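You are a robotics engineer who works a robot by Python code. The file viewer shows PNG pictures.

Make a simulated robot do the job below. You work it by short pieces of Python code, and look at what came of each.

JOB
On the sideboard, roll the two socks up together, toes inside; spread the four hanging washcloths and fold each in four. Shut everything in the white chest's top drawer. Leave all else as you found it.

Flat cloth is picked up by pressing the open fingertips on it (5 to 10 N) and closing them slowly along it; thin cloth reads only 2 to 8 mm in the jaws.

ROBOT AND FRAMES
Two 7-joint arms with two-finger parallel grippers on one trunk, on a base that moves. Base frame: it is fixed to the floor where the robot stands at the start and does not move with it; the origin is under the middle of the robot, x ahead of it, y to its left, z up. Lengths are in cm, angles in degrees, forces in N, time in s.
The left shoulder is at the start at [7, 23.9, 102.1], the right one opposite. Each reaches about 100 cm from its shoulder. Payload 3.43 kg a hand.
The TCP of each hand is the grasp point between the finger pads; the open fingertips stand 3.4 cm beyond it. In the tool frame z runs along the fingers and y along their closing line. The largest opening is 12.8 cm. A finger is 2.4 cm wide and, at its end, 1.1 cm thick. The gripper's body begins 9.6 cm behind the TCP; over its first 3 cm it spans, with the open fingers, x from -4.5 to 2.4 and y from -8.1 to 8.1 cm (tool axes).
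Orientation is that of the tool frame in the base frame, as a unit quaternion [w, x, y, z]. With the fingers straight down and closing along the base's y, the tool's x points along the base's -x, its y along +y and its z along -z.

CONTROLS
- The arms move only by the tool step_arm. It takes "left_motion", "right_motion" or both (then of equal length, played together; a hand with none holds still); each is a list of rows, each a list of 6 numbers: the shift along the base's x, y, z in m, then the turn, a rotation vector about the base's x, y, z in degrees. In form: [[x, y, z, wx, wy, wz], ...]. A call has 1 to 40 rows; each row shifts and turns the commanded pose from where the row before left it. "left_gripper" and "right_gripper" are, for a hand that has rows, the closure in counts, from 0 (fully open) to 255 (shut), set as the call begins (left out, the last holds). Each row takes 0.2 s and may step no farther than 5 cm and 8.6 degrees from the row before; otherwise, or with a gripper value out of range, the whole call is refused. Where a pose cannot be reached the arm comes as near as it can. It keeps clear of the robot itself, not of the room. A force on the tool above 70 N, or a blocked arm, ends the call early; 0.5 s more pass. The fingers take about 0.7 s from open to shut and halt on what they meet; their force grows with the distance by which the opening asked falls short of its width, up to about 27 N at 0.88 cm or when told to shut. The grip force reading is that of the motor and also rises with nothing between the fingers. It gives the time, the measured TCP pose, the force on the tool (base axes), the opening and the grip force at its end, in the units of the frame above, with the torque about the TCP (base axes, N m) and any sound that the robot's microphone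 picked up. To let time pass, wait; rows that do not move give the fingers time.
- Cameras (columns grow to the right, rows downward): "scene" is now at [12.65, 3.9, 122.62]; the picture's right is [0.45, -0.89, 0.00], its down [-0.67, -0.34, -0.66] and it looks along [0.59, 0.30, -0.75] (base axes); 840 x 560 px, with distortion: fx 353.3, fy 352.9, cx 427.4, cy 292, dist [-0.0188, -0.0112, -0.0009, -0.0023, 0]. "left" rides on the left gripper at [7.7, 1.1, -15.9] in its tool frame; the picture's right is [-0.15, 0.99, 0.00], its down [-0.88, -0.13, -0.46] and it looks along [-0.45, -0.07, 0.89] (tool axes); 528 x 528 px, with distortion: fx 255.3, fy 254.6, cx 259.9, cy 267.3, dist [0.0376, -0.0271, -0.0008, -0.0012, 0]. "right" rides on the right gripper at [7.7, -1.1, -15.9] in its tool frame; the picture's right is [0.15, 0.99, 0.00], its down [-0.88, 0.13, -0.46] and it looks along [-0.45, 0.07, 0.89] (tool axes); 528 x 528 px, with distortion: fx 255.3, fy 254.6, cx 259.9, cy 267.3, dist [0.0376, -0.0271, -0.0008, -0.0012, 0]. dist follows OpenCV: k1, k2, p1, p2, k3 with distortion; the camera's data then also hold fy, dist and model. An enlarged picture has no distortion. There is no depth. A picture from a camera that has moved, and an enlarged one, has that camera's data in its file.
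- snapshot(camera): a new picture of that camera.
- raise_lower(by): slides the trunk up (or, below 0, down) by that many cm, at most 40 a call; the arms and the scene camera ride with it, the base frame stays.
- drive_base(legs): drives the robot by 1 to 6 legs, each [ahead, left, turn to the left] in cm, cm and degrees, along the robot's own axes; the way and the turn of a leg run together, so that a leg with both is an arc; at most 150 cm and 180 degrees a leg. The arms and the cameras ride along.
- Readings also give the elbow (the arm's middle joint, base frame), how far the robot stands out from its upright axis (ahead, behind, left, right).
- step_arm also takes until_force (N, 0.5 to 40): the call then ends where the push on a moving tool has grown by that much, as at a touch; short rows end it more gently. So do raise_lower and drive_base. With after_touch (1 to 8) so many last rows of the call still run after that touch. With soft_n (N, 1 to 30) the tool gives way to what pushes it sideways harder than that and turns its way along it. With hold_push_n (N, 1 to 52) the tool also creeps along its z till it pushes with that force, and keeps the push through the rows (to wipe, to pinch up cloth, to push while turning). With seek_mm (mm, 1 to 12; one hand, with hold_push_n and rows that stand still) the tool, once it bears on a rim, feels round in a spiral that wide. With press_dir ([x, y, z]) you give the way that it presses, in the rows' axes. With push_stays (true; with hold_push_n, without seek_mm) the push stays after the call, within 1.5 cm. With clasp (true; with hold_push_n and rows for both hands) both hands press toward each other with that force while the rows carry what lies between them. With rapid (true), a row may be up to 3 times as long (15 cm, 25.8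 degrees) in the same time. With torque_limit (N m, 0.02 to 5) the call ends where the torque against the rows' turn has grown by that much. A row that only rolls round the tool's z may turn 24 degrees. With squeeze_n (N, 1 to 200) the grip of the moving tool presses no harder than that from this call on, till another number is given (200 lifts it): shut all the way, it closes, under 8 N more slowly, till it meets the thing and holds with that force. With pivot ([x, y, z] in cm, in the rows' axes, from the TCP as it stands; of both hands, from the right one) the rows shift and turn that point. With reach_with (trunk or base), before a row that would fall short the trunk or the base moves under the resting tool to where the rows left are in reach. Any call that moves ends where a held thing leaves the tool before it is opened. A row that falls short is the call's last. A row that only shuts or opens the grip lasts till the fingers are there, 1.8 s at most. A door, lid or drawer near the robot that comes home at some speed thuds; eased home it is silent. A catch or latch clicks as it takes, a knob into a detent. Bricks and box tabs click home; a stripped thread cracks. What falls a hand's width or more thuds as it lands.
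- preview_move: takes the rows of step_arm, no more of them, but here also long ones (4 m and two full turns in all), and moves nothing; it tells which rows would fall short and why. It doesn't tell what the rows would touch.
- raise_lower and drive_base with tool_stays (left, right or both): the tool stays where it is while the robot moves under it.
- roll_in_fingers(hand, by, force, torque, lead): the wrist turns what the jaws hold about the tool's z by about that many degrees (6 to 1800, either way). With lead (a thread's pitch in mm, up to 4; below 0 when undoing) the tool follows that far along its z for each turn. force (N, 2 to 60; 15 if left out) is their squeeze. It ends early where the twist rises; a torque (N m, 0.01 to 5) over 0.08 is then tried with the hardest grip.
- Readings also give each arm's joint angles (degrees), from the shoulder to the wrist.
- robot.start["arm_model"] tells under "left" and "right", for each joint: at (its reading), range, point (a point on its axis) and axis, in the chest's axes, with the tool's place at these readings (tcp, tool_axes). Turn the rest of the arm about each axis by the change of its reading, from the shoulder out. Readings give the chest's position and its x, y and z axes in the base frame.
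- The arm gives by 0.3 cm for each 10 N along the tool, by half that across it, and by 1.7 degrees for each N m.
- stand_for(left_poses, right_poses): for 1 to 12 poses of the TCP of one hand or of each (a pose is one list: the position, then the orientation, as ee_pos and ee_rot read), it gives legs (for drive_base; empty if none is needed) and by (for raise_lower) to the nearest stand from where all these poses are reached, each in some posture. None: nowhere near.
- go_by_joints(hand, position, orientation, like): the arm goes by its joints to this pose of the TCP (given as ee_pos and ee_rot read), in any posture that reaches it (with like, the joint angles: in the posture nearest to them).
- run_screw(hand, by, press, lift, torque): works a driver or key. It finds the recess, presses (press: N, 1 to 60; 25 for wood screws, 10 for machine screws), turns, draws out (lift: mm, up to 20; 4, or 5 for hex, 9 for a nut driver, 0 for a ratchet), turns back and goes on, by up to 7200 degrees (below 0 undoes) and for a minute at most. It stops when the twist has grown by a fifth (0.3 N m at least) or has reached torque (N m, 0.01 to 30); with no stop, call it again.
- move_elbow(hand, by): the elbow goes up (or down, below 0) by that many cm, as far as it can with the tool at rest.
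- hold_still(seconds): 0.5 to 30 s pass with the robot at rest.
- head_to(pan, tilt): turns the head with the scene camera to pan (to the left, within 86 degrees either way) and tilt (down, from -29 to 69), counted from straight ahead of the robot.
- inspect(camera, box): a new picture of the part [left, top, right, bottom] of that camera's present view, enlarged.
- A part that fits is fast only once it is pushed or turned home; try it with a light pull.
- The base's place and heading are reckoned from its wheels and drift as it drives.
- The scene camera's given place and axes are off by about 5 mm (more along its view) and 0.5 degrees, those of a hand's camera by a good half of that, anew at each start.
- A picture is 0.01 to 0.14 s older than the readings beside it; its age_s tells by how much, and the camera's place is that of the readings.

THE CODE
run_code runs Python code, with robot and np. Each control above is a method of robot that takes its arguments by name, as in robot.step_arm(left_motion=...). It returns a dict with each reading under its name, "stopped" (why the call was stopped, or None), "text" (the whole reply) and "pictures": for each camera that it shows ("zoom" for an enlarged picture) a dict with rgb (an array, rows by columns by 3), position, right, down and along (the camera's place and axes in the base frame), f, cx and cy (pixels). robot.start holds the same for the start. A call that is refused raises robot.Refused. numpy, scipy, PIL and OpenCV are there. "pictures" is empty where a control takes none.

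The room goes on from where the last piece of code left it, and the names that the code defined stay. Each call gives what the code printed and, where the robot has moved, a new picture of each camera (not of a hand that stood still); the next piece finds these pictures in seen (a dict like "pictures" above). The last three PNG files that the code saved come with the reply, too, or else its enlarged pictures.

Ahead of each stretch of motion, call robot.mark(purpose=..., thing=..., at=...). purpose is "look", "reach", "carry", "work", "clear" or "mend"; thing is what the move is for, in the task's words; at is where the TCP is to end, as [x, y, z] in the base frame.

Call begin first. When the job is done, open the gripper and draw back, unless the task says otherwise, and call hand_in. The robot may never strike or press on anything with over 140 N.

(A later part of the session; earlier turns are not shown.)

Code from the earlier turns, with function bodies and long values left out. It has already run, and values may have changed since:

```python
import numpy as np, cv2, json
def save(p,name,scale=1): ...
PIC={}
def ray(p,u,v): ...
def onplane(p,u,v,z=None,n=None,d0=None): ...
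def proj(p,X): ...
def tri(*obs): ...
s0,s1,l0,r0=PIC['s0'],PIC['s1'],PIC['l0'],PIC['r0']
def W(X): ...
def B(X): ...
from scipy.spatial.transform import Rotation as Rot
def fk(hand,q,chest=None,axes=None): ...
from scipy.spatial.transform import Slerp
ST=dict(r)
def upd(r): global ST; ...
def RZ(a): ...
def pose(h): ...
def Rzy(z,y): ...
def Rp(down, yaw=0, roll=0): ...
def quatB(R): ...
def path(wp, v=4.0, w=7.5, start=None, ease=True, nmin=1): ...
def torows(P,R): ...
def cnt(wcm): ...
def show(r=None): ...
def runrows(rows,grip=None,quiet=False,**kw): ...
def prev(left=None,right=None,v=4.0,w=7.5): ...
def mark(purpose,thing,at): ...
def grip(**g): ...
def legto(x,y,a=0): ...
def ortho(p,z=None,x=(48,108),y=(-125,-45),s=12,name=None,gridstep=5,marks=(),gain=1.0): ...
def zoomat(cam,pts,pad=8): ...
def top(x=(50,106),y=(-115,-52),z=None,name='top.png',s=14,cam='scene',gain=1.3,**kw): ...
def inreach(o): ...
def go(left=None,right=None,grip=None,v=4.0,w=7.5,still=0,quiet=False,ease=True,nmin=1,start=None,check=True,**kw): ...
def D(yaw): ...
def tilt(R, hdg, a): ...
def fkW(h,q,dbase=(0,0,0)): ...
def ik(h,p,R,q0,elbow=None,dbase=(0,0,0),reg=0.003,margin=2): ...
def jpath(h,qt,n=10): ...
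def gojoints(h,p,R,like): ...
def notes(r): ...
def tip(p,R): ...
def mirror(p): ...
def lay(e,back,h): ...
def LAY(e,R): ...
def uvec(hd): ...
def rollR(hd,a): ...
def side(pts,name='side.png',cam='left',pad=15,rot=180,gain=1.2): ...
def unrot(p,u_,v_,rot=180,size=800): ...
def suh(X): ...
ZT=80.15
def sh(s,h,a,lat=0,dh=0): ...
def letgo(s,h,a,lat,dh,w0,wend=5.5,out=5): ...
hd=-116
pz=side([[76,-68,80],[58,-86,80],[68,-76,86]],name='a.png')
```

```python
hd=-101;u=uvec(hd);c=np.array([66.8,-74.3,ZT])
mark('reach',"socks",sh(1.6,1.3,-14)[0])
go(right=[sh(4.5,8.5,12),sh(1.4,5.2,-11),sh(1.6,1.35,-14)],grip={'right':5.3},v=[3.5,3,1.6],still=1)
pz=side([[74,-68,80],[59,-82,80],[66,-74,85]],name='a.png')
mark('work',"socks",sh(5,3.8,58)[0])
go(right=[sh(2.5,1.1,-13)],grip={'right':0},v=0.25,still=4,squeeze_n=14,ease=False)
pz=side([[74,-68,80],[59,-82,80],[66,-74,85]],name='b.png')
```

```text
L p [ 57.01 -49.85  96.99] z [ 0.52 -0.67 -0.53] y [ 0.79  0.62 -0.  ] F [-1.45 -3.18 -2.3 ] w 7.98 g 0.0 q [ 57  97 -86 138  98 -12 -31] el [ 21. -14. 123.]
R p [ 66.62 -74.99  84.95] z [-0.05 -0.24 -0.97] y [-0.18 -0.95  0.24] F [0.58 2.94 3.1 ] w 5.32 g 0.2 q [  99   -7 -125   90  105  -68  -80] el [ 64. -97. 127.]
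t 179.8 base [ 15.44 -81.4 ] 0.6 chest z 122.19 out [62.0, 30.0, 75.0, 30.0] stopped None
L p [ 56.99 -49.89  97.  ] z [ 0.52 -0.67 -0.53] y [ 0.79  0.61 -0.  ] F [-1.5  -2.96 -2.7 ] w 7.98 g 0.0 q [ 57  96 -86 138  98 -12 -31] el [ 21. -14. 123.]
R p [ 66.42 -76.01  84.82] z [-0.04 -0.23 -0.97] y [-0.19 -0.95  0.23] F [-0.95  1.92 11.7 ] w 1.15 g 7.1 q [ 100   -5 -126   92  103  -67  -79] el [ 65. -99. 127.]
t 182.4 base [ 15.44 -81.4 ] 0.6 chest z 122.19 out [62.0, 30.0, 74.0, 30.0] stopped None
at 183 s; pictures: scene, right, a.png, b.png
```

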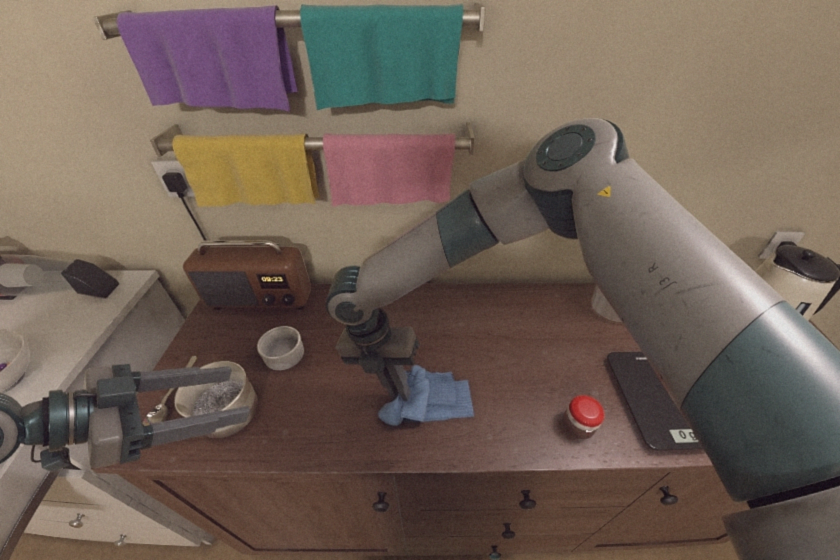

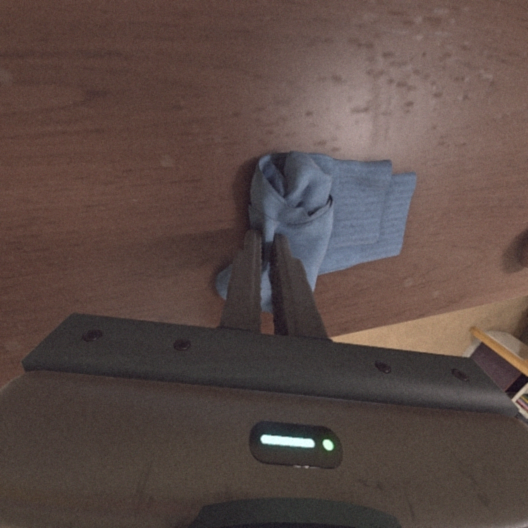

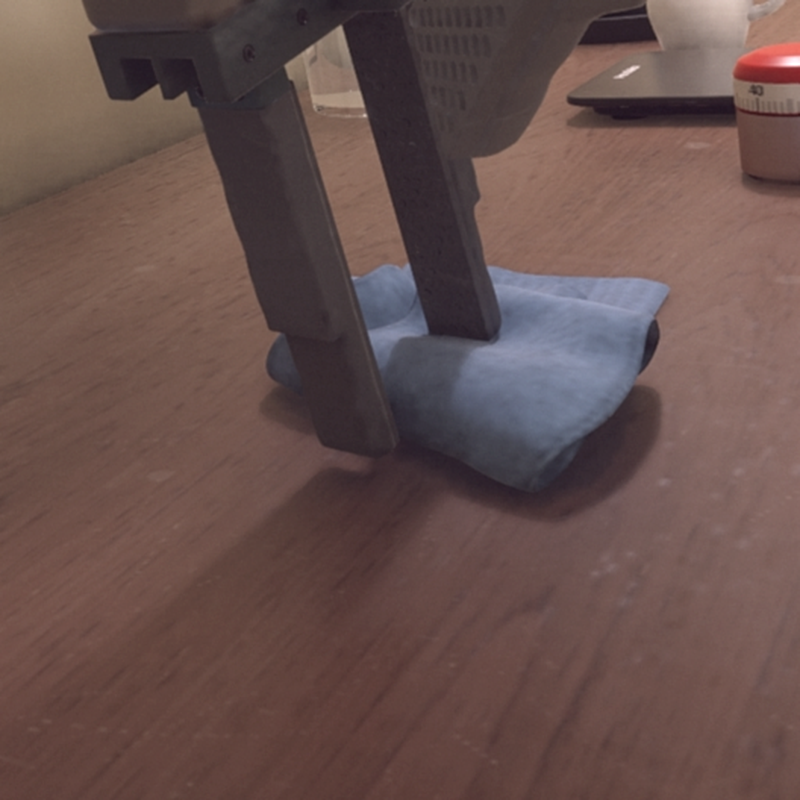

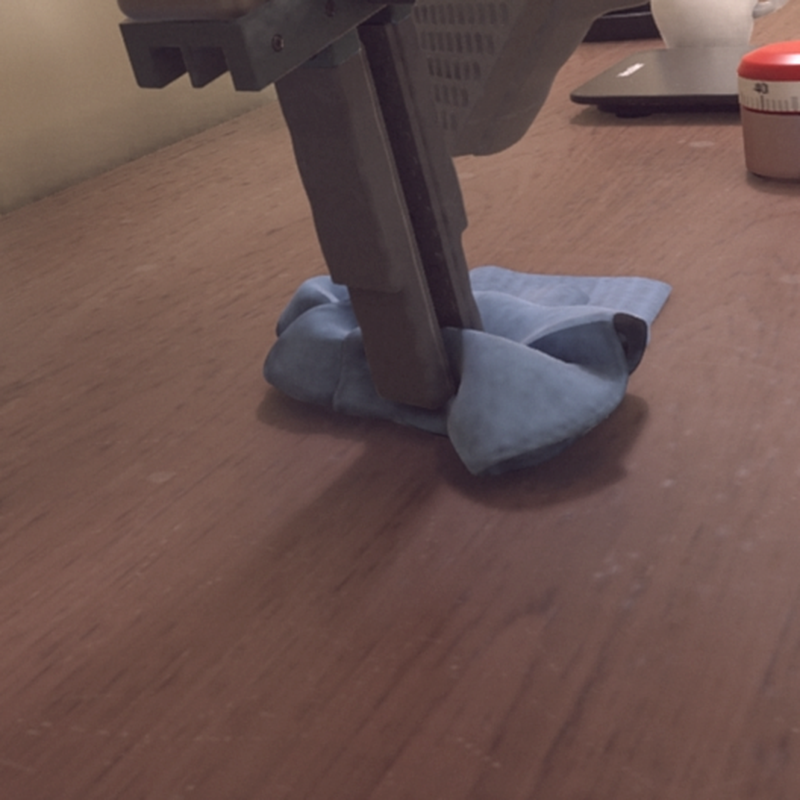

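```python
mark('work',"socks",sh(6,3.7,54,3.3,6)[0])
go(right=[sh(1.5,2.6,-5,0.5),sh(-3.5,4.0,4,2.6),sh(-1.6,6.0,26,2.8,2),sh(1.6,5.7,46,3.0,4),sh(6.0,3.7,54,3.3,6)],v=1.7,w=7,still=1)
pz=side([[78,-66,80],[62,-82,80],[70,-74,86]],name='a.png')
pr=side([[78,-66,80],[62,-80,80],[70,-76,84]],name='b.png',cam='right',rot=0,gain=1.4,pad=25)
```

```text
L p [ 57.03 -49.95  96.99] z [ 0.52 -0.67 -0.53] y [ 0.79  0.62 -0.  ] F [-1.48 -2.87 -3.  ] w 7.98 g 0.1 q [ 57  96 -86 138  98 -12 -32] el [ 21. -14. 123.]
R p [ 68.72 -83.55  85.46] z [ 0.08  0.81 -0.58] y [-0.05 -0.58 -0.82] F [0.01 2.65 1.6 ] w 0.73 g 15.5 q [  77   42 -110  110  104  -15 -130] el [  56. -131.  114.]
t 186.4 base [ 15.44 -81.4 ] 0.6 chest z 122.21 out [62.0, 30.0, 74.0, 58.0] stopped None
at 186 s; pictures: scene, right, a.png, b.png
```

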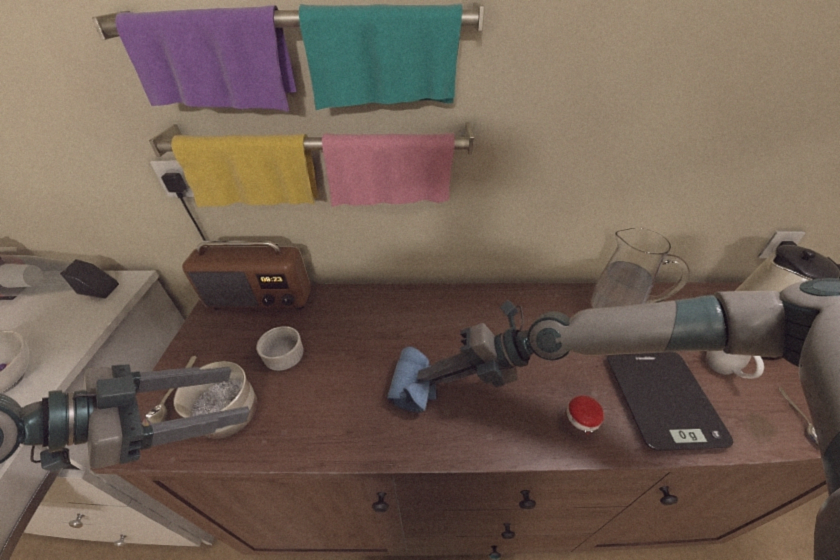

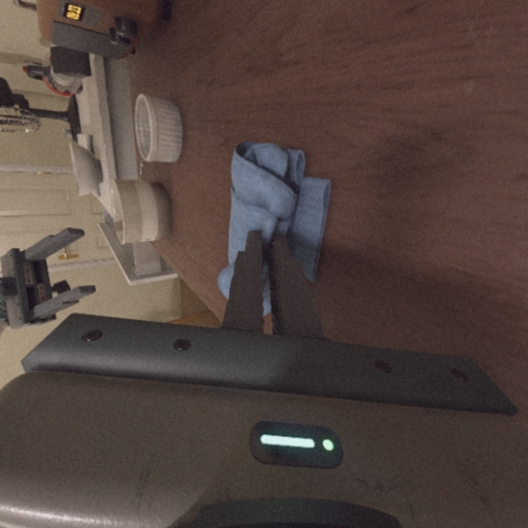

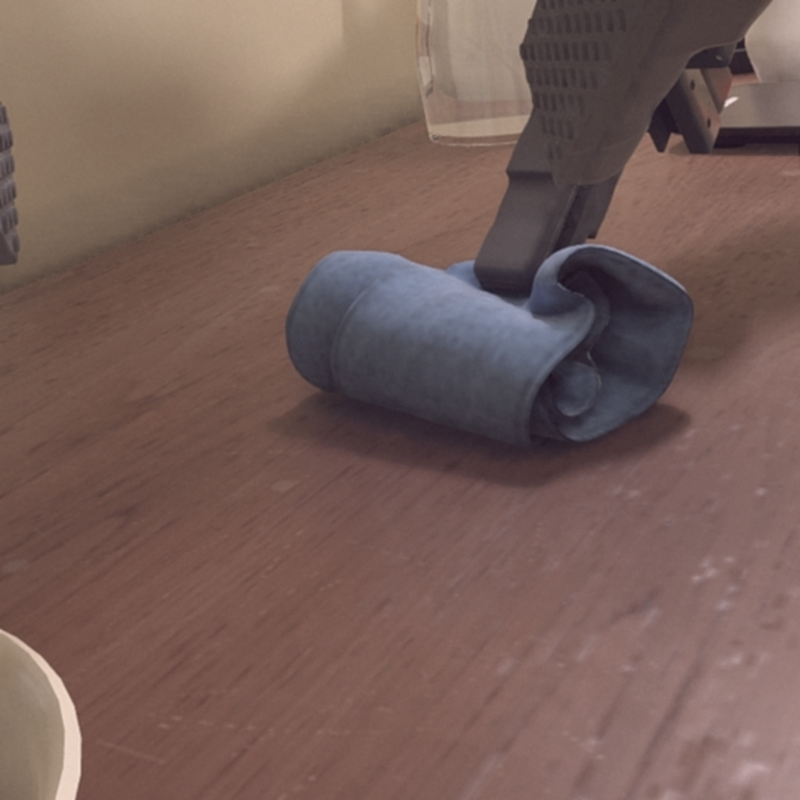

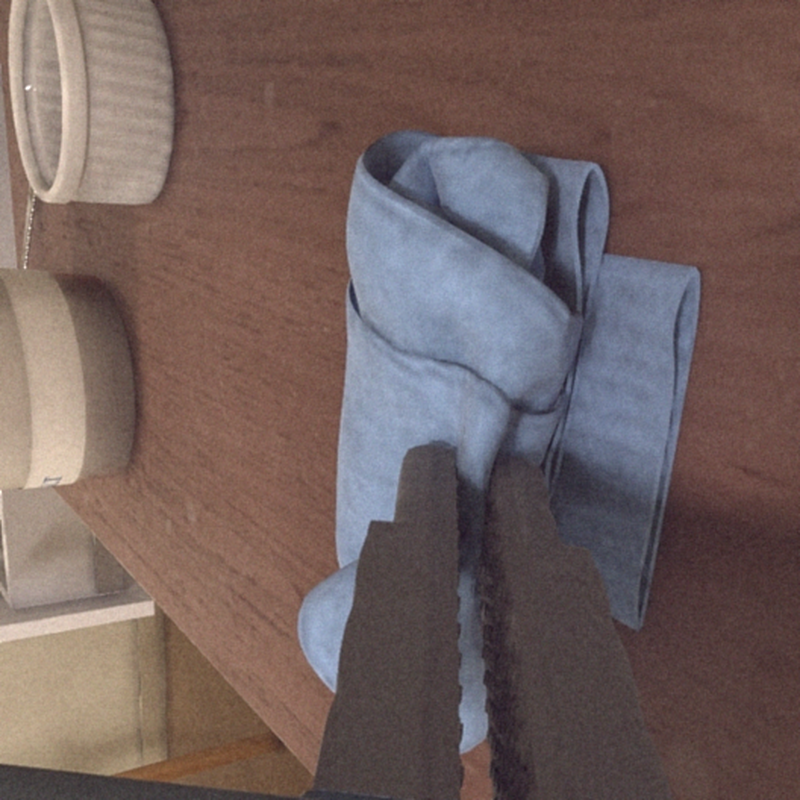

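```python
go(right=[sh(8.3,2.8,54,3.5,6)],v=1.0,quiet=True)
mark('clear',"socks",sh(11.5,8.2,44,3.8)[0])
letgo(8.3,2.8,54,3.5,6,0.73,wend=4.5,out=3.2)
pz=side([[78,-68,80],[61,-86,80],[70,-76,86]],name='a.png')
pr=side([[78,-70,80],[62,-84,80],[70,-78,84]],name='b.png',cam='right',rot=0,gain=1.4,pad=25)
PIC['t6']=top(x=(55,83),y=(-98,-64),s=24,z=82)
```

```text
L p [ 57.03 -49.96  96.98] z [ 0.52 -0.67 -0.53] y [ 0.79  0.62 -0.  ] F [-1.86 -2.69 -3.1 ] w 7.98 g 0.1 q [ 57  96 -86 138  98 -12 -32] el [ 21. -14. 123.]
R p [ 68.21 -88.71  90.4 ] z [ 0.06  0.69 -0.72] y [-0.07 -0.71 -0.7 ] F [0.03 2.75 0.9 ] w 4.51 g 0.1 q [  91   46 -116  117   98  -24 -116] el [  55. -134.  121.]
t 190.2 base [ 15.44 -81.4 ] 0.6 chest z 122.21 out [62.0, 30.0, 74.0, 61.0] stopped None
at 190 s; pictures: scene, right, a.png, b.png, top.png
```

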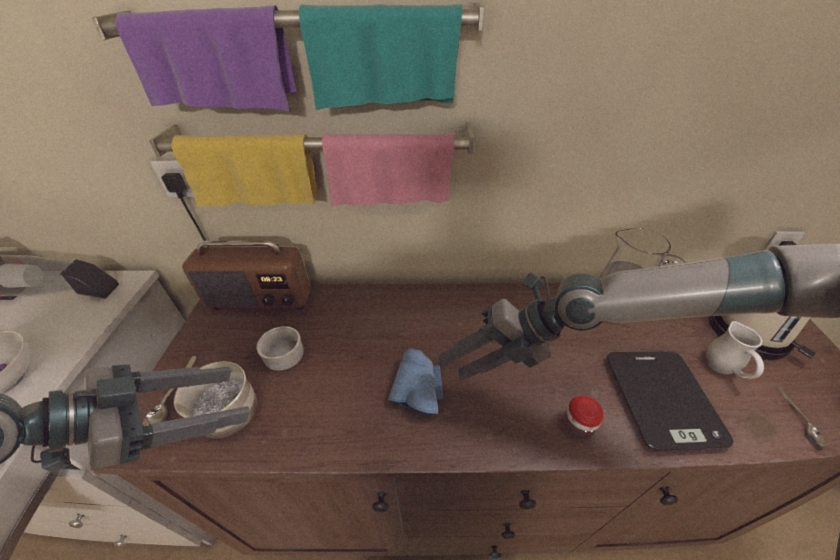

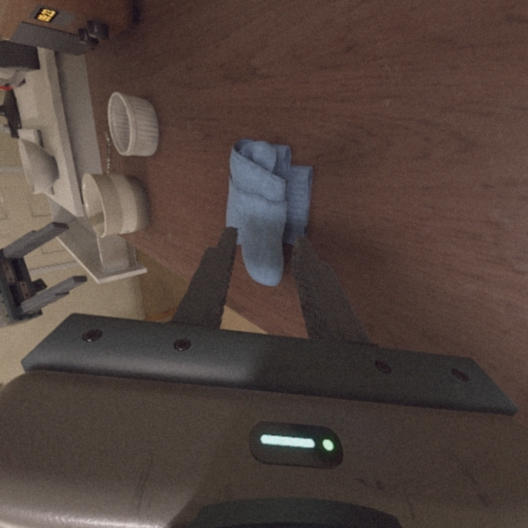

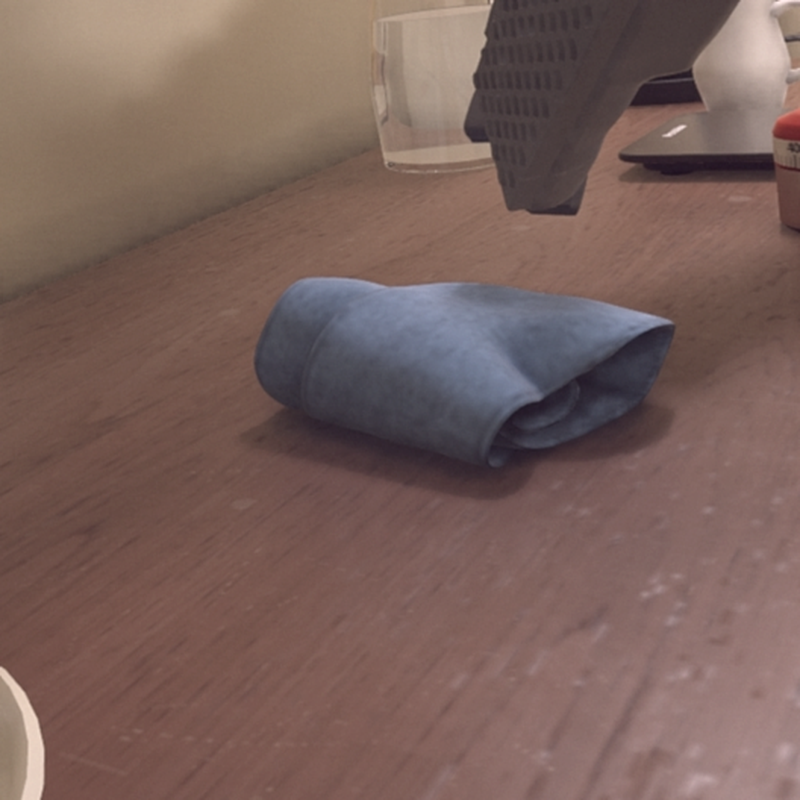

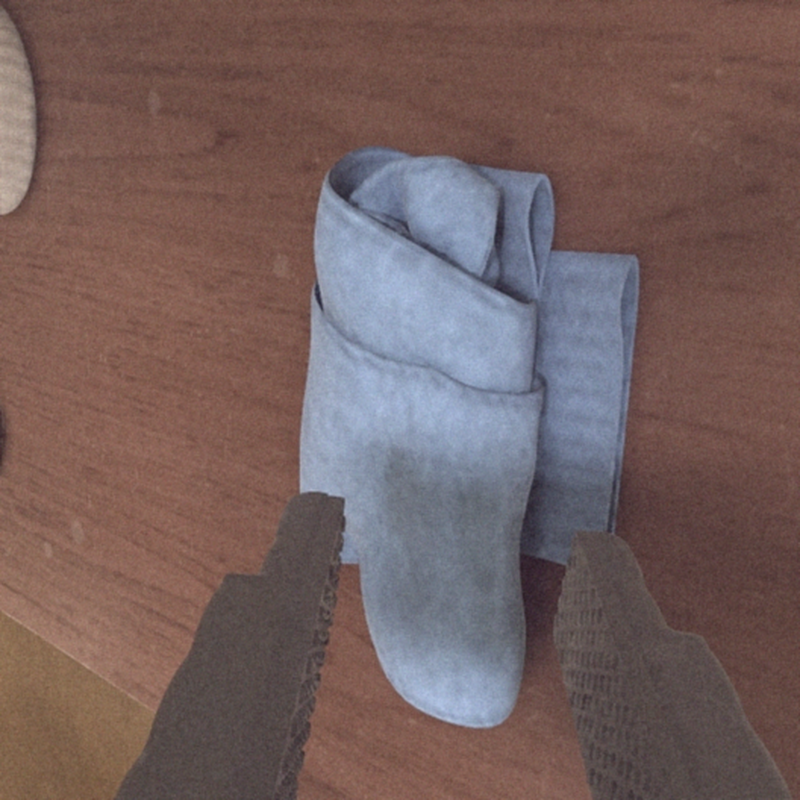

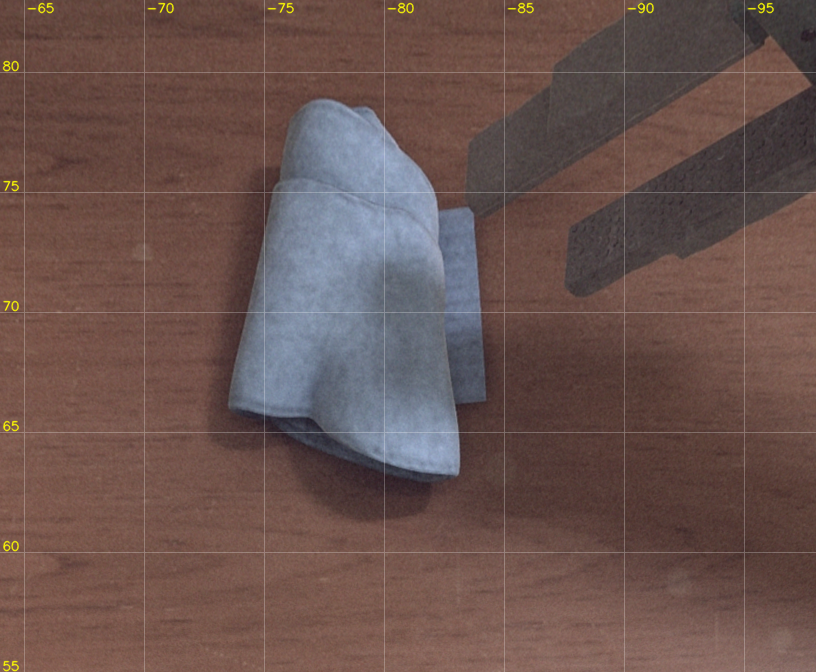

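```python
hd=-92;u=uvec(hd);c=np.array([69.5,-80.0,ZT])
mark('reach',"rolled socks",sh(0,.3,0)[0])
go(right=[sh(2,8.5,15),sh(0,5,0),sh(0,0.3,0)],grip={'right':11.2},v=[3,3,1.8],quiet=True)
grip(right=4.3,n=6)
pz=side([[78,-68,80],[61,-86,80],[70,-76,87]],name='a.png')
pr=side([[78,-72,80],[62,-86,80],[70,-78,86]],name='b.png',cam='right',rot=0,gain=1.4,pad=25)
```

```text
L p [ 57.02 -49.91  96.99] z [ 0.52 -0.67 -0.53] y [ 0.79  0.62 -0.  ] F [-1.8  -2.91 -2.7 ] w 7.98 g 0.1 q [ 57  97 -86 138  98 -12 -31] el [ 21. -14. 123.]
R p [ 69.5  -79.96  83.92] z [-0.   -0.01 -1.  ] y [-0.03 -1.    0.01] F [0.5  3.06 1.9 ] w 4.3 g 0.4 q [ 100    6 -126   99   95  -54  -90] el [  65. -107.  127.]
t 196.5 base [ 15.44 -81.4 ] 0.6 chest z 122.14 out [64.0, 30.0, 74.0, 33.0] stopped None
at 197 s; pictures: scene, right, a.png, b.png
```

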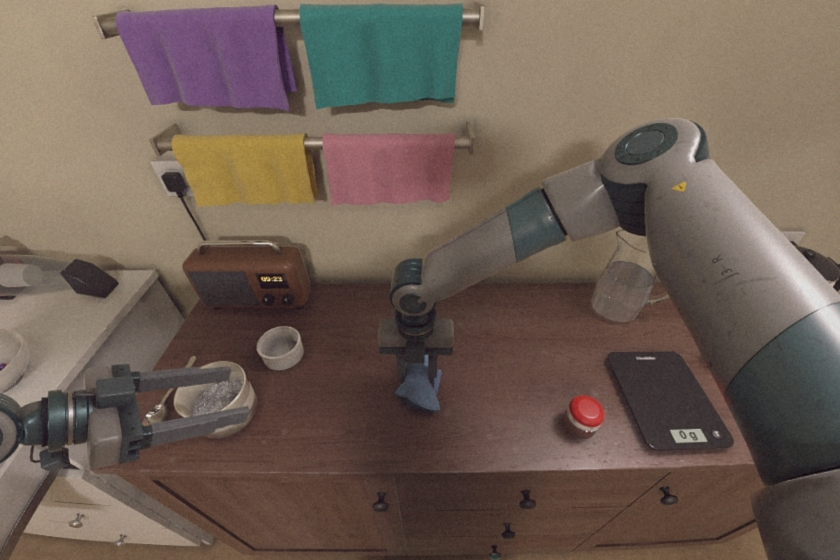

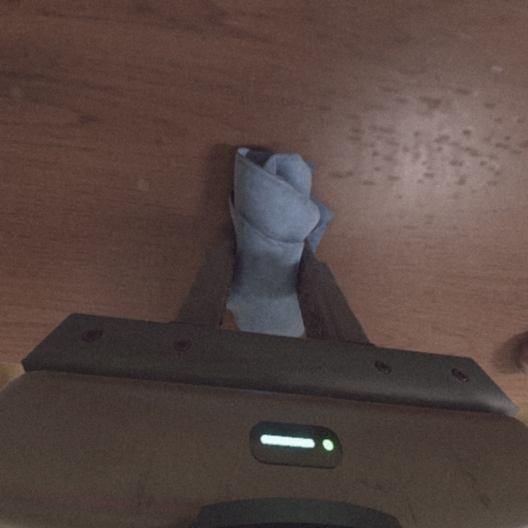

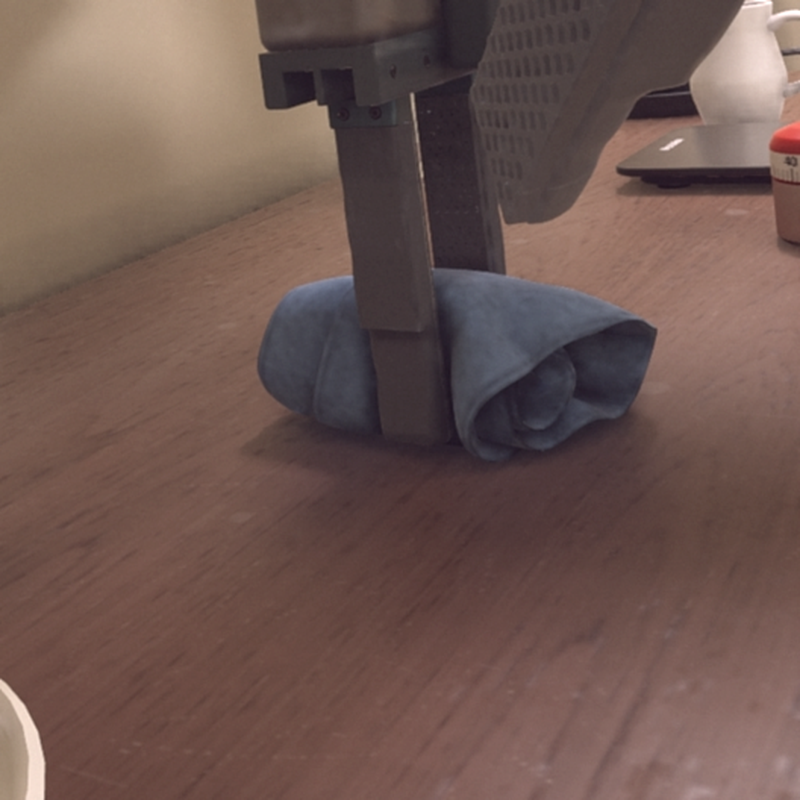

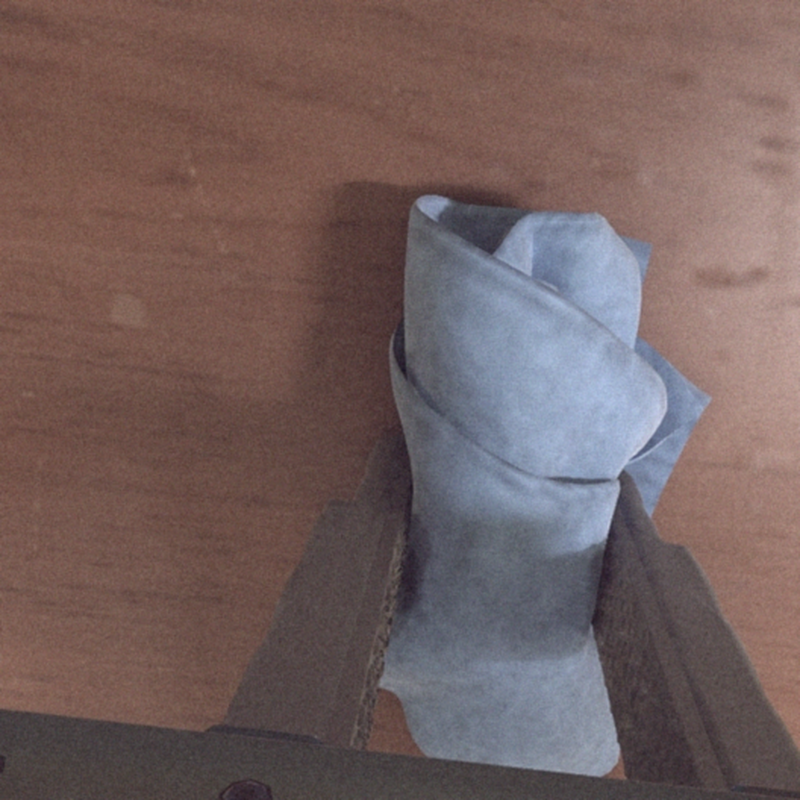

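```python
grip(right=3.2,n=2,quiet=True)
mark('carry',"rolled socks",[83,-111,91])
go(right=[sh(0,4,0),tip([74,-92,ZT+7.5],rollR(-91,0)),tip([82.5,-113,ZT+6.5],rollR(-90,0))],v=[2,3.5,3.5],still=1)
zs=zoomat('scene',[[90,-104,80],[74,-120,80],[83,-112,92]],pad=5)
pz=side([[90,-108,80],[74,-118,80],[83,-112,92]],name='a.png',pad=8)
```

```text
L p [ 57.03 -50.01  97.  ] z [ 0.52 -0.67 -0.53] y [ 0.79  0.62 -0.  ] F [-1.74 -2.61 -2.8 ] w 7.98 g 0.1 q [ 57  97 -86 138  98 -12 -32] el [ 21. -14. 123.]
R p [  82.5  -113.07   90.07] z [ 0. -0. -1.] y [ 0. -1.  0.] F [-0.07  3.28  0.7 ] w 3.15 g 1.0 q [ 101   41 -123   86  101  -66 -139] el [  57. -131.  127.]
t 201.3 base [ 15.44 -81.4 ] 0.6 chest z 122.15 out [77.0, 30.0, 74.0, 58.0] stopped None
at 201 s; pictures: scene, right, a.png
```

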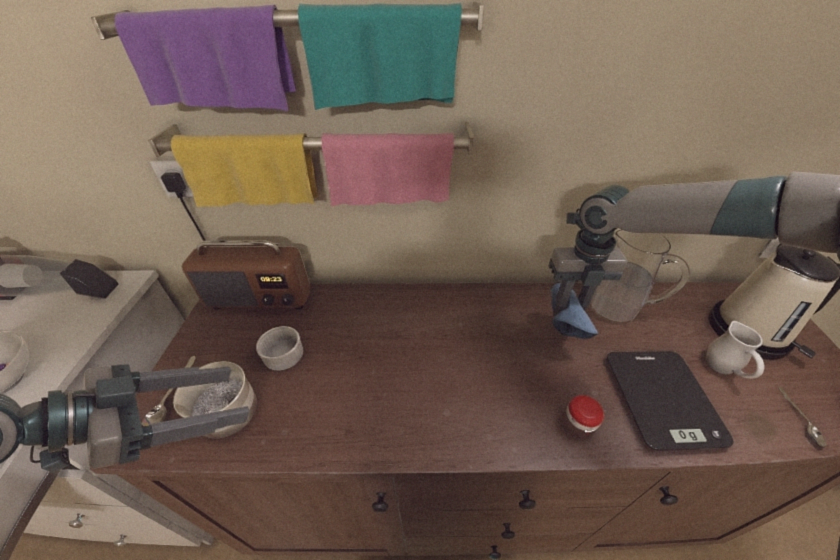

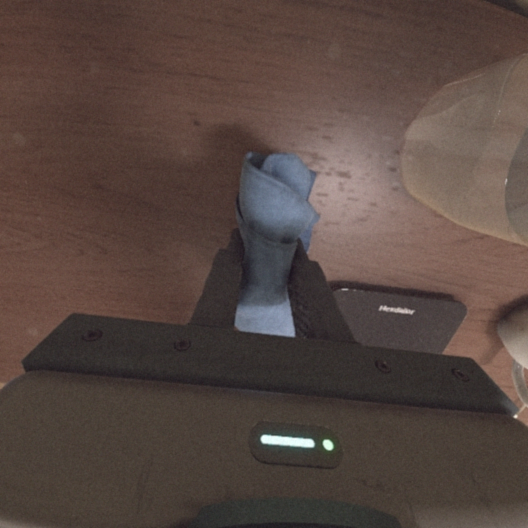

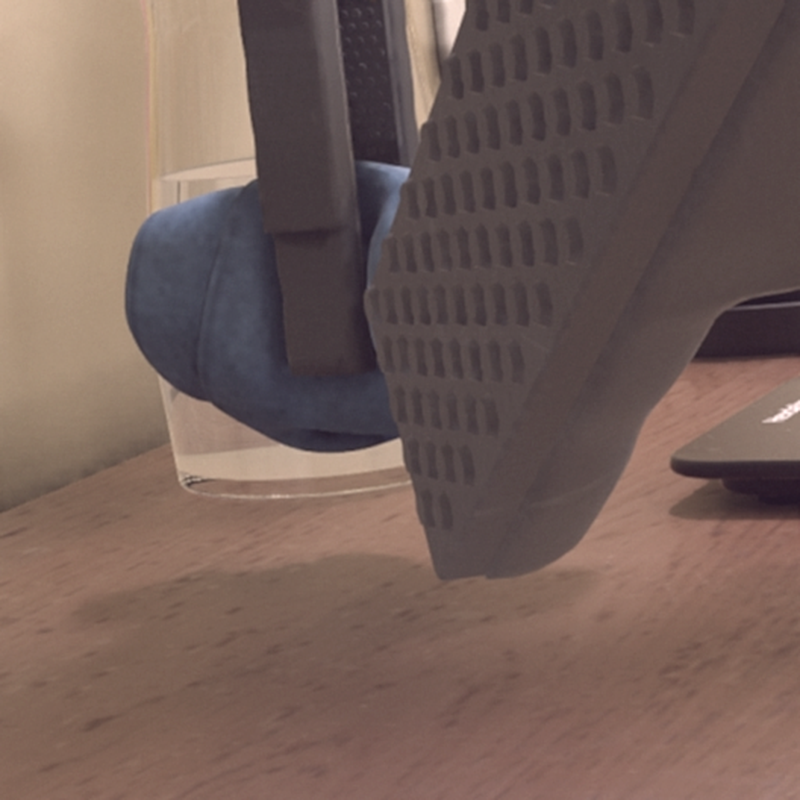

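```python
mark('carry',"rolled socks",[83,-112.3,84.3])
go(right=[tip([83,-112.3,ZT+0.7],rollR(-90,6))],v=1.8,quiet=True)
mark('clear',"rolled socks",[79,-110,98])
grip(right=9.5,n=2,quiet=True)
go(right=[tip([83,-112.3,ZT+7],rollR(-90,6)),tip([80,-110,ZT+15],tilt(rollR(-105,10),0,15))],v=[2.5,3.5])
pr=side([[91,-106,80],[74,-119,80],[83,-112,85]],name='a.png',cam='right',rot=0,gain=1.4,pad=15)
PIC['s7']=robot.snapshot(camera='scene')['pictures']['scene']
PIC['zl']=robot.inspect(camera='scene',box=[140,90,330,230])['pictures']['zoom']
PIC['zr']=robot.inspect(camera='scene',box=[300,90,490,230])['pictures']['zoom']
save(PIC['zl'],'b.png');save(PIC['zr'],'c.png')
```

```text
L p [ 57.06 -50.02  96.99] z [ 0.52 -0.67 -0.53] y [ 0.79  0.62 -0.  ] F [-2.13 -2.53 -2.6 ] w 7.98 g 0.0 q [ 57  96 -86 138  98 -12 -32] el [ 21. -14. 123.]
R p [  79.   -110.57   98.38] z [ 0.3   0.17 -0.94] y [-0.2  -0.95 -0.24] F [0.13 2.73 1.2 ] w 9.48 g 0.1 q [ 110   54 -121  110   88  -54 -110] el [  49. -138.  130.]
t 206.0 base [ 15.44 -81.4 ] 0.6 chest z 122.16 out [68.0, 30.0, 74.0, 65.0] stopped None
at 206 s; pictures: scene, right, a.png, b.png, c.png
```

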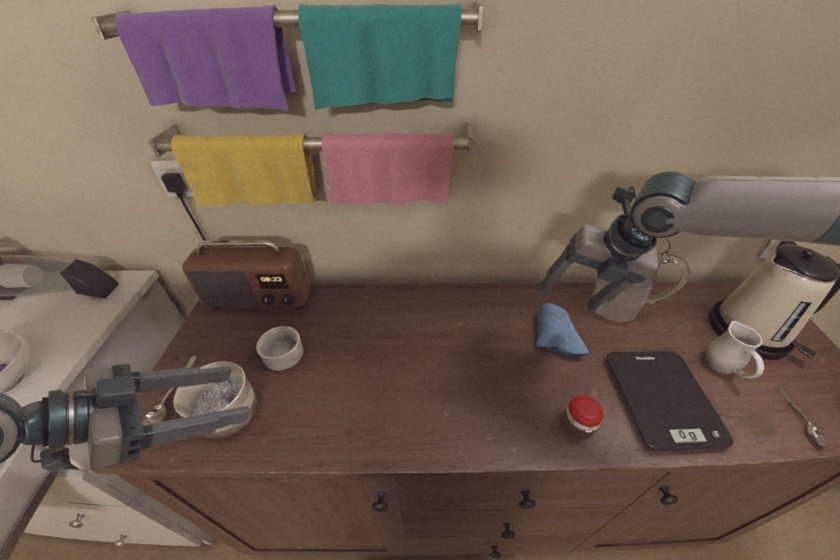

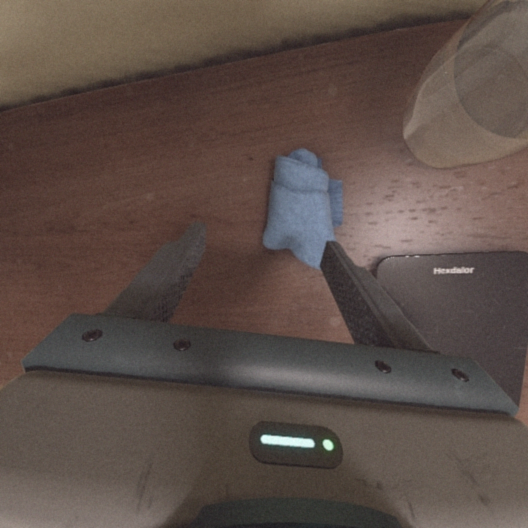

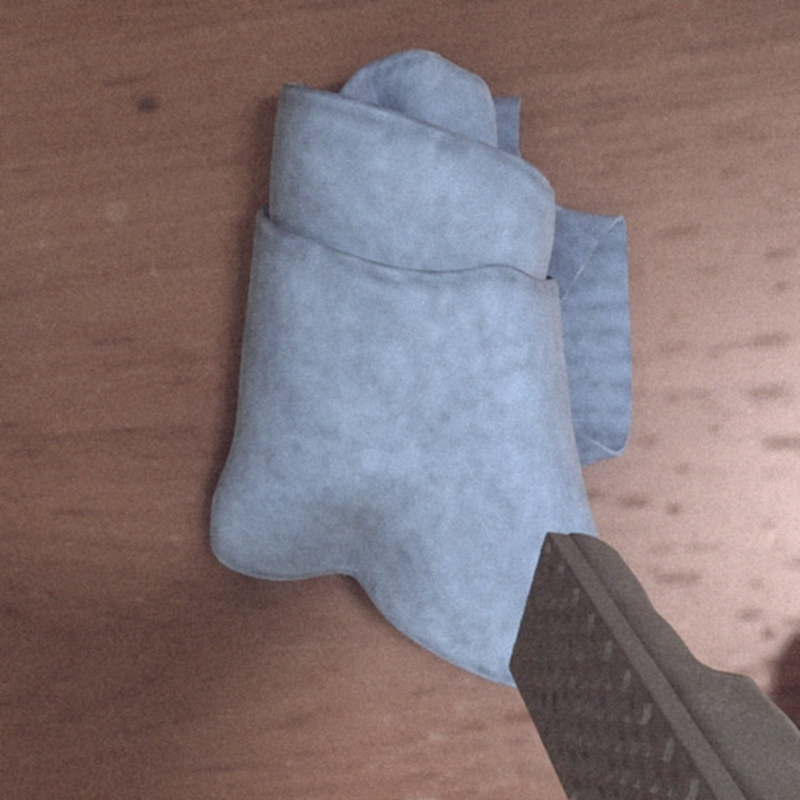

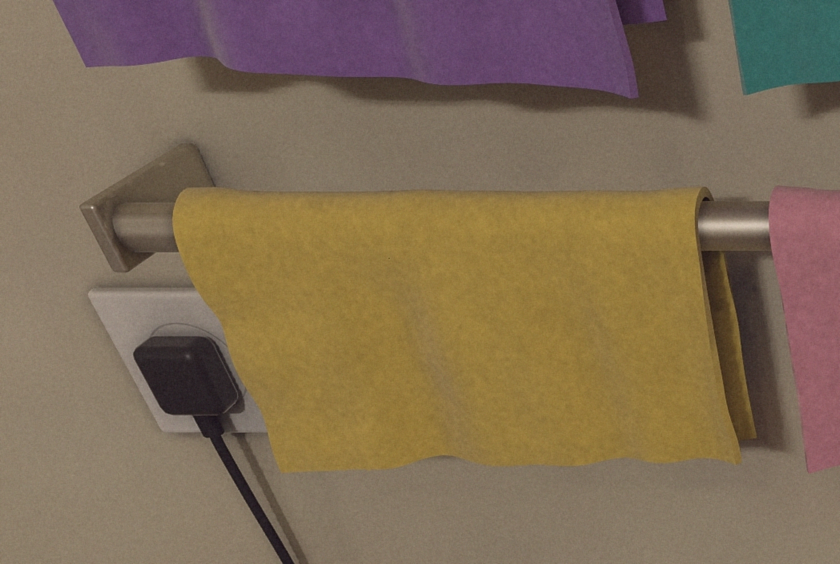

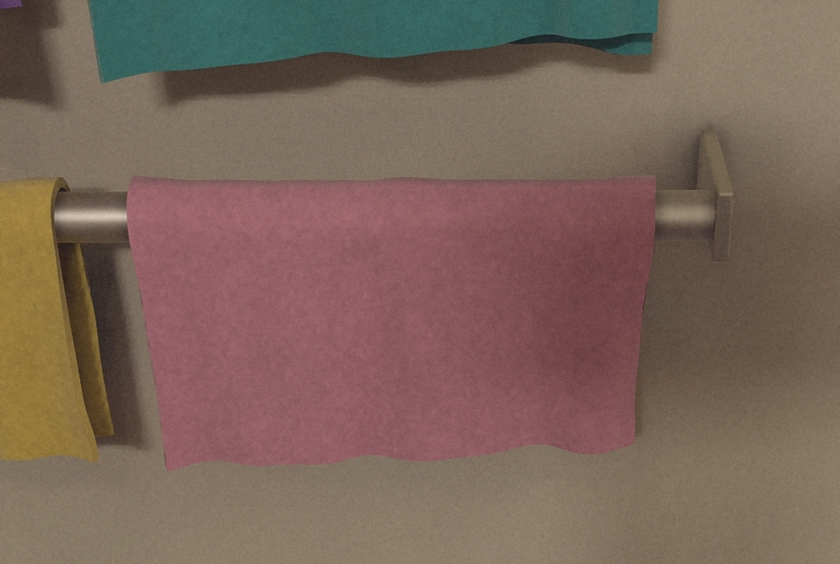

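```python
z1,zl,zr=PIC['z1'],PIC['zl'],PIC['zr']
CN={}
for n,o in dict(yBL=[(z1,300,521),(zl,281,471)],yBR=[(z1,549,473),(zl,738,463)],pBL=[(z1,579,472),(zr,167,469)],pBR=[(z1,735,436),(zr,634,438)],
  uBL=[(z1,217,274),(zl,87,67)],uBR=[(z1,512,289),(zl,636,97)],tBL=[(z1,561,287),(zl,744,94)],tBR=[(z1,727,271),(zr,657,32)],tbackR=[(z1,712,285),(zr,652,55)],
  brk=[(z1,205,357),(zl,95,207)],ptopR=[(z1,731,330),(zr,655,178)],ptopL=[(z1,556,338),(zr,133,178)],ytopL=[(z1,253,352),(zl,186,189)]).items():
    X,e=tri(*o);CN[n]=W(X);print(n,W(X),e)
def onY(p,u_,v_,y): return W(onplane(p,u_,v_,n=B([0,1,0]),d0=y))
def onX(p,u_,v_,x): return W(onplane(p,u_,v_,n=B([1,0,0]),d0=x))
print('y back L',onY(z1,283,503,CN['yBL'][1]),'p back L',onY(z1,563,459,CN['pBL'][1]),'p back R',onY(z1,725,443,CN['pBR'][1]),'t back L',onY(z1,530,265,CN['tBL'][1]))
print('y back R',onY(zl,756,437,CN['yBR'][1]),'u back R',onY(zl,666,19,CN['uBR'][1]))
print('rail',onX(zr,90,192,98),onX(zr,90,243,98))
print('radio',[ (W(x),e) for x,e in [tri((s1,281,263),(PIC['s7'],301,256)),tri((s1,253,251),(PIC['s7'],277,244))]])
```

```text
yBL [ 95.11 -33.21 108.15] [0.25, 0.25]
yBR [ 95.57 -57.44 108.56] [0.36, 0.36]
pBL [ 95.6  -61.06 108.11] [0.41, 0.41]
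pBR [ 97.03 -85.38 109.12] [0.35, 0.35]
uBL [ 95.99 -32.66 127.31] [0.17, 0.17]
uBR [ 95.81 -56.68 126.31] [0.3, 0.3]
tBL [ 95.27 -61.7  126.55] [0.27, 0.27]
tBR [ 96.76 -85.56 128.33] [0.44, 0.44]
tbackR [ 99.61 -85.55 126.78] [0.48, 0.48]
brk [ 95.57 -30.16 121.49] [0.19, 0.19]
ptopR [ 97.18 -85.88 121.96] [0.22, 0.22]
ptopL [ 97.48 -61.66 121.8 ] [0.2, 0.2]
ytopL [ 97.   -33.84 121.74] [0.09, 0.09]
y back L [ 98.42 -33.21 109.45] p back L [ 98.76 -61.06 109.51] p back R [ 99.36 -85.38 108.29] t back L [100.52 -61.7  128.87]
y back R [ 99.5  -57.44 107.66] u back R [102.28 -56.68 127.69]
rail [ 98.  -59.4 120.8] [ 98.   -58.88 118.42]
radio [(array([ 95.53, -51.79,  94.35]), [0.45, 0.45]), (array([ 96.84, -46.37,  97.93]), [0.53, 0.53])]
at 206 s; pictures: none, as the robot has not moved
```

```python
def E(h,pitch,yaw=0):
    a=np.radians(pitch);z=np.array([np.cos(a),0,np.sin(a)]);x=np.array([0,1.,0])*(1 if h=='left' else -1)
    return RZ(yaw)*Rzy(z,np.cross(z,x))
def both(x,yl,yr,z,pitch): return tip([x,yl,z],E('left',pitch)),tip([x,yr,z],E('right',pitch))
def LR(seq): return dict(left=[s[0] for s in seq],right=[s[1] for s in seq])
db=np.array([-5.4,1.4,6])
for nm,(l,r_) in dict(grasp=both(96.5,-63.3,-83.3,110.5,42),pull=both(75,-63.3,-83.3,135,-15),hang=both(83,-82,-102,108,-45),laid=both(56.5,-82,-102,82,-55),far=both(80,-82,-102,80.2,-90),fold=both(56.5,-82,-102,82.5,-40)).items():
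    print(nm,ik('left',*l,[60,30,-70,100,40,-70,-20],dbase=db,elbow=108),ik('right',*r_,[60,30,-70,100,40,-70,-20],dbase=db,elbow=108))
mark('reach',"pink washcloth",[73.5,-109,104])
r=upd(robot.raise_lower(by=6));r=upd(robot.drive_base(legs=[legto(10,-80,0.6)]));notes(r);show()
g=both(89.5,-63.3,-83.3,103.5,42)
L=[((66,-55,104),Rp(10,-35,40)),g[0]];Rr=[((76,-96,104),E('right',-25,15)),g[1]]
prev(left=L,right=Rr)
```

```text
grasp (array([ 62.4,  19.4, -97.8,  59. , -73.2, -80.7,  50.7]), 0.01, array([ 53., -45., 109.])) (array([  64. ,    4.6, -103.4,   49.3,  -65.9,  -84.1,   46.4]), 0.01, array([  55., -104.,  109.]))
pull (array([  76.4,   29.7,  -44. ,  136.1,   24.3, -113. ,  -32.1]), 0.14, array([ 54., -37., 122.])) (array([  97.2,   19.4,  -72.5,  127.6,   29.4, -113. ,   -6.1]), 0.23, array([  58., -115.,  134.]))
hang (array([  60.2,    4.6,  -52.6,  101.9,   15.7, -106.8,  -34.2]), 0.0, array([ 55., -55., 109.])) (array([ 54.3,  33.6, -40.9, 115.7,  31.4, -98.5, -42.3]), 0.0, array([  49., -126.,  109.]))
laid (array([  62.3,   10.8, -107.7,  123.3,   23.2, -103. ,   24.4]), 0.0, array([ 54., -51., 108.])) (array([ 45.8,  51.6, -91.2, 139. ,  10. , -87.6,   0.5]), 0.0, array([  38., -135.,  108.]))
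far (array([ 60.3,  -1. , -62.6,  53.1,  50.2, -91.6, -44.2]), 0.0, array([ 55., -60., 108.])) (array([ 57.7,  26.3, -62.1,  70.7,  59. , -91.1, -52.6]), 0.0, array([  52., -120.,  108.]))
fold (array([  63. ,    5.5, -120.2,  123.4,    9. , -111.5,   33.6]), 0.0, array([ 54., -55., 107.])) (array([  47.5,   50.2, -107.2,  139. ,  -15.4,  -90.9,   11.3]), 0.0, array([  39., -135.,  107.]))
L p [ 51.64 -48.62 102.89] z [ 0.52 -0.67 -0.53] y [ 0.79  0.62 -0.  ] F [-1.47 -2.77 -2.9 ] w 7.98 g 0.1 q [ 57  96 -86 138  98 -12 -32] el [ 15. -13. 129.]
R p [  73.6  -109.1   104.26] z [ 0.3   0.17 -0.94] y [-0.2  -0.95 -0.24] F [0.03 2.24 1.5 ] w 9.48 g 0.1 q [ 111   54 -121  109   88  -54 -110] el [  44. -136.  136.]
t 209.1 base [  9.31 -79.96] 0.4 chest z 128.09 out [68.0, 30.0, 74.0, 65.0] stopped None
22 rows: every row is in reach
at 209 s; pictures: scene, right, left
```

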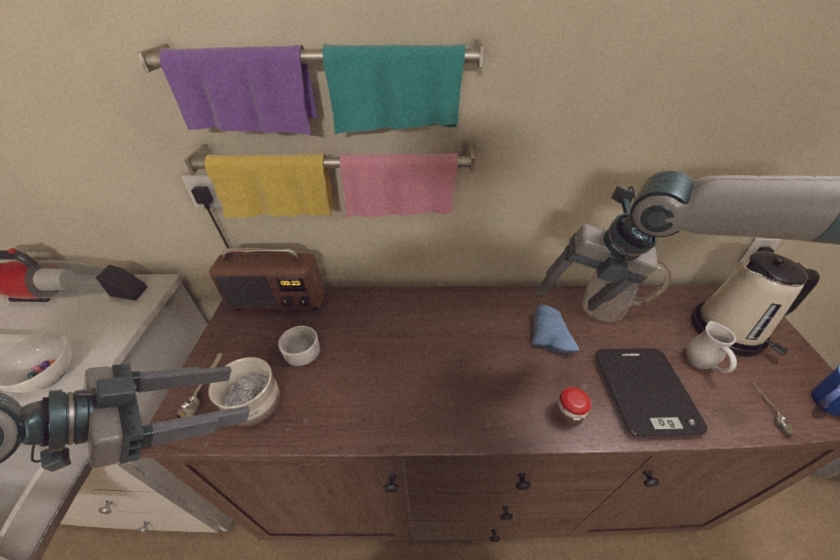

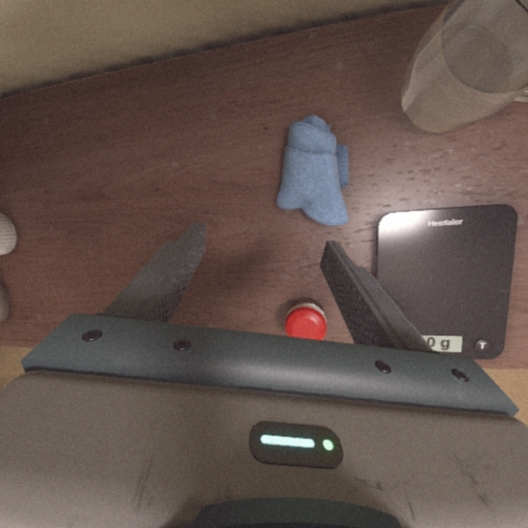

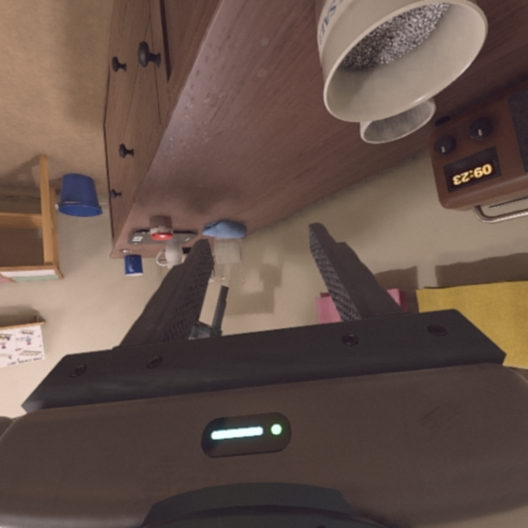

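```python
PIC['s8']=seen['scene']
g=both(90,-63.3,-84.0,107.5,33)
L=[((68,-55,105),Rp(10,-35,40)),g[0]];Rr=[((76,-97,105),E('right',-28,15)),g[1]]
print(np.degrees((pose('left')[1].inv()*L[0][1]).magnitude()),np.degrees((L[0][1].inv()*g[0][1]).magnitude()),np.degrees((pose('left')[1].inv()*g[0][1]).magnitude()))
sl=Slerp([0,1],Rot.concatenate([pose('left')[1],g[0][1]]));sr=Slerp([0,1],Rot.concatenate([pose('right')[1],g[1][1]]))
L=[((70,-56,105),sl(.5)),g[0]];Rr=[((79,-97,105),sr(.5)),g[1]]
for s_ in (sl,sr): print(s_(.5).as_matrix()[:,2],s_(.5).as_matrix()[:,0])
mark('reach',"pink washcloth",g[1][0])
go(left=L,right=Rr,grip={'left':3.5,'right':3.5})
```

```text
43.24969075638194 77.68365403864517 115.7347631753924
[ 0.97 -0.2  -0.16] [ 0.07  0.81 -0.58]
[ 0.87  0.4  -0.27] [ 0.48 -0.76  0.44]
L p [ 87.01 -63.25 105.66] z [ 0.84 -0.    0.55] y [-0.55 -0.    0.84] F [ 2.12 -0.62 -1.2 ] w 3.53 g 0.0 q [ 58  29 -95  83 -70 -80  35] el [ 49. -38. 107.]
R p [ 86.99 -84.01 105.73] z [ 0.84 -0.    0.55] y [ 0.55 -0.   -0.84] F [-0.12  0.43  2.4 ] w 3.5 g 0.0 q [ 44  14 -70  77 -84 -67  23] el [  47. -111.   98.]
t 213.4 base [  9.3  -79.96] 0.4 chest z 128.05 out [82.0, 30.0, 50.0, 39.0] stopped None
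at 213 s; pictures: scene, right, left
```

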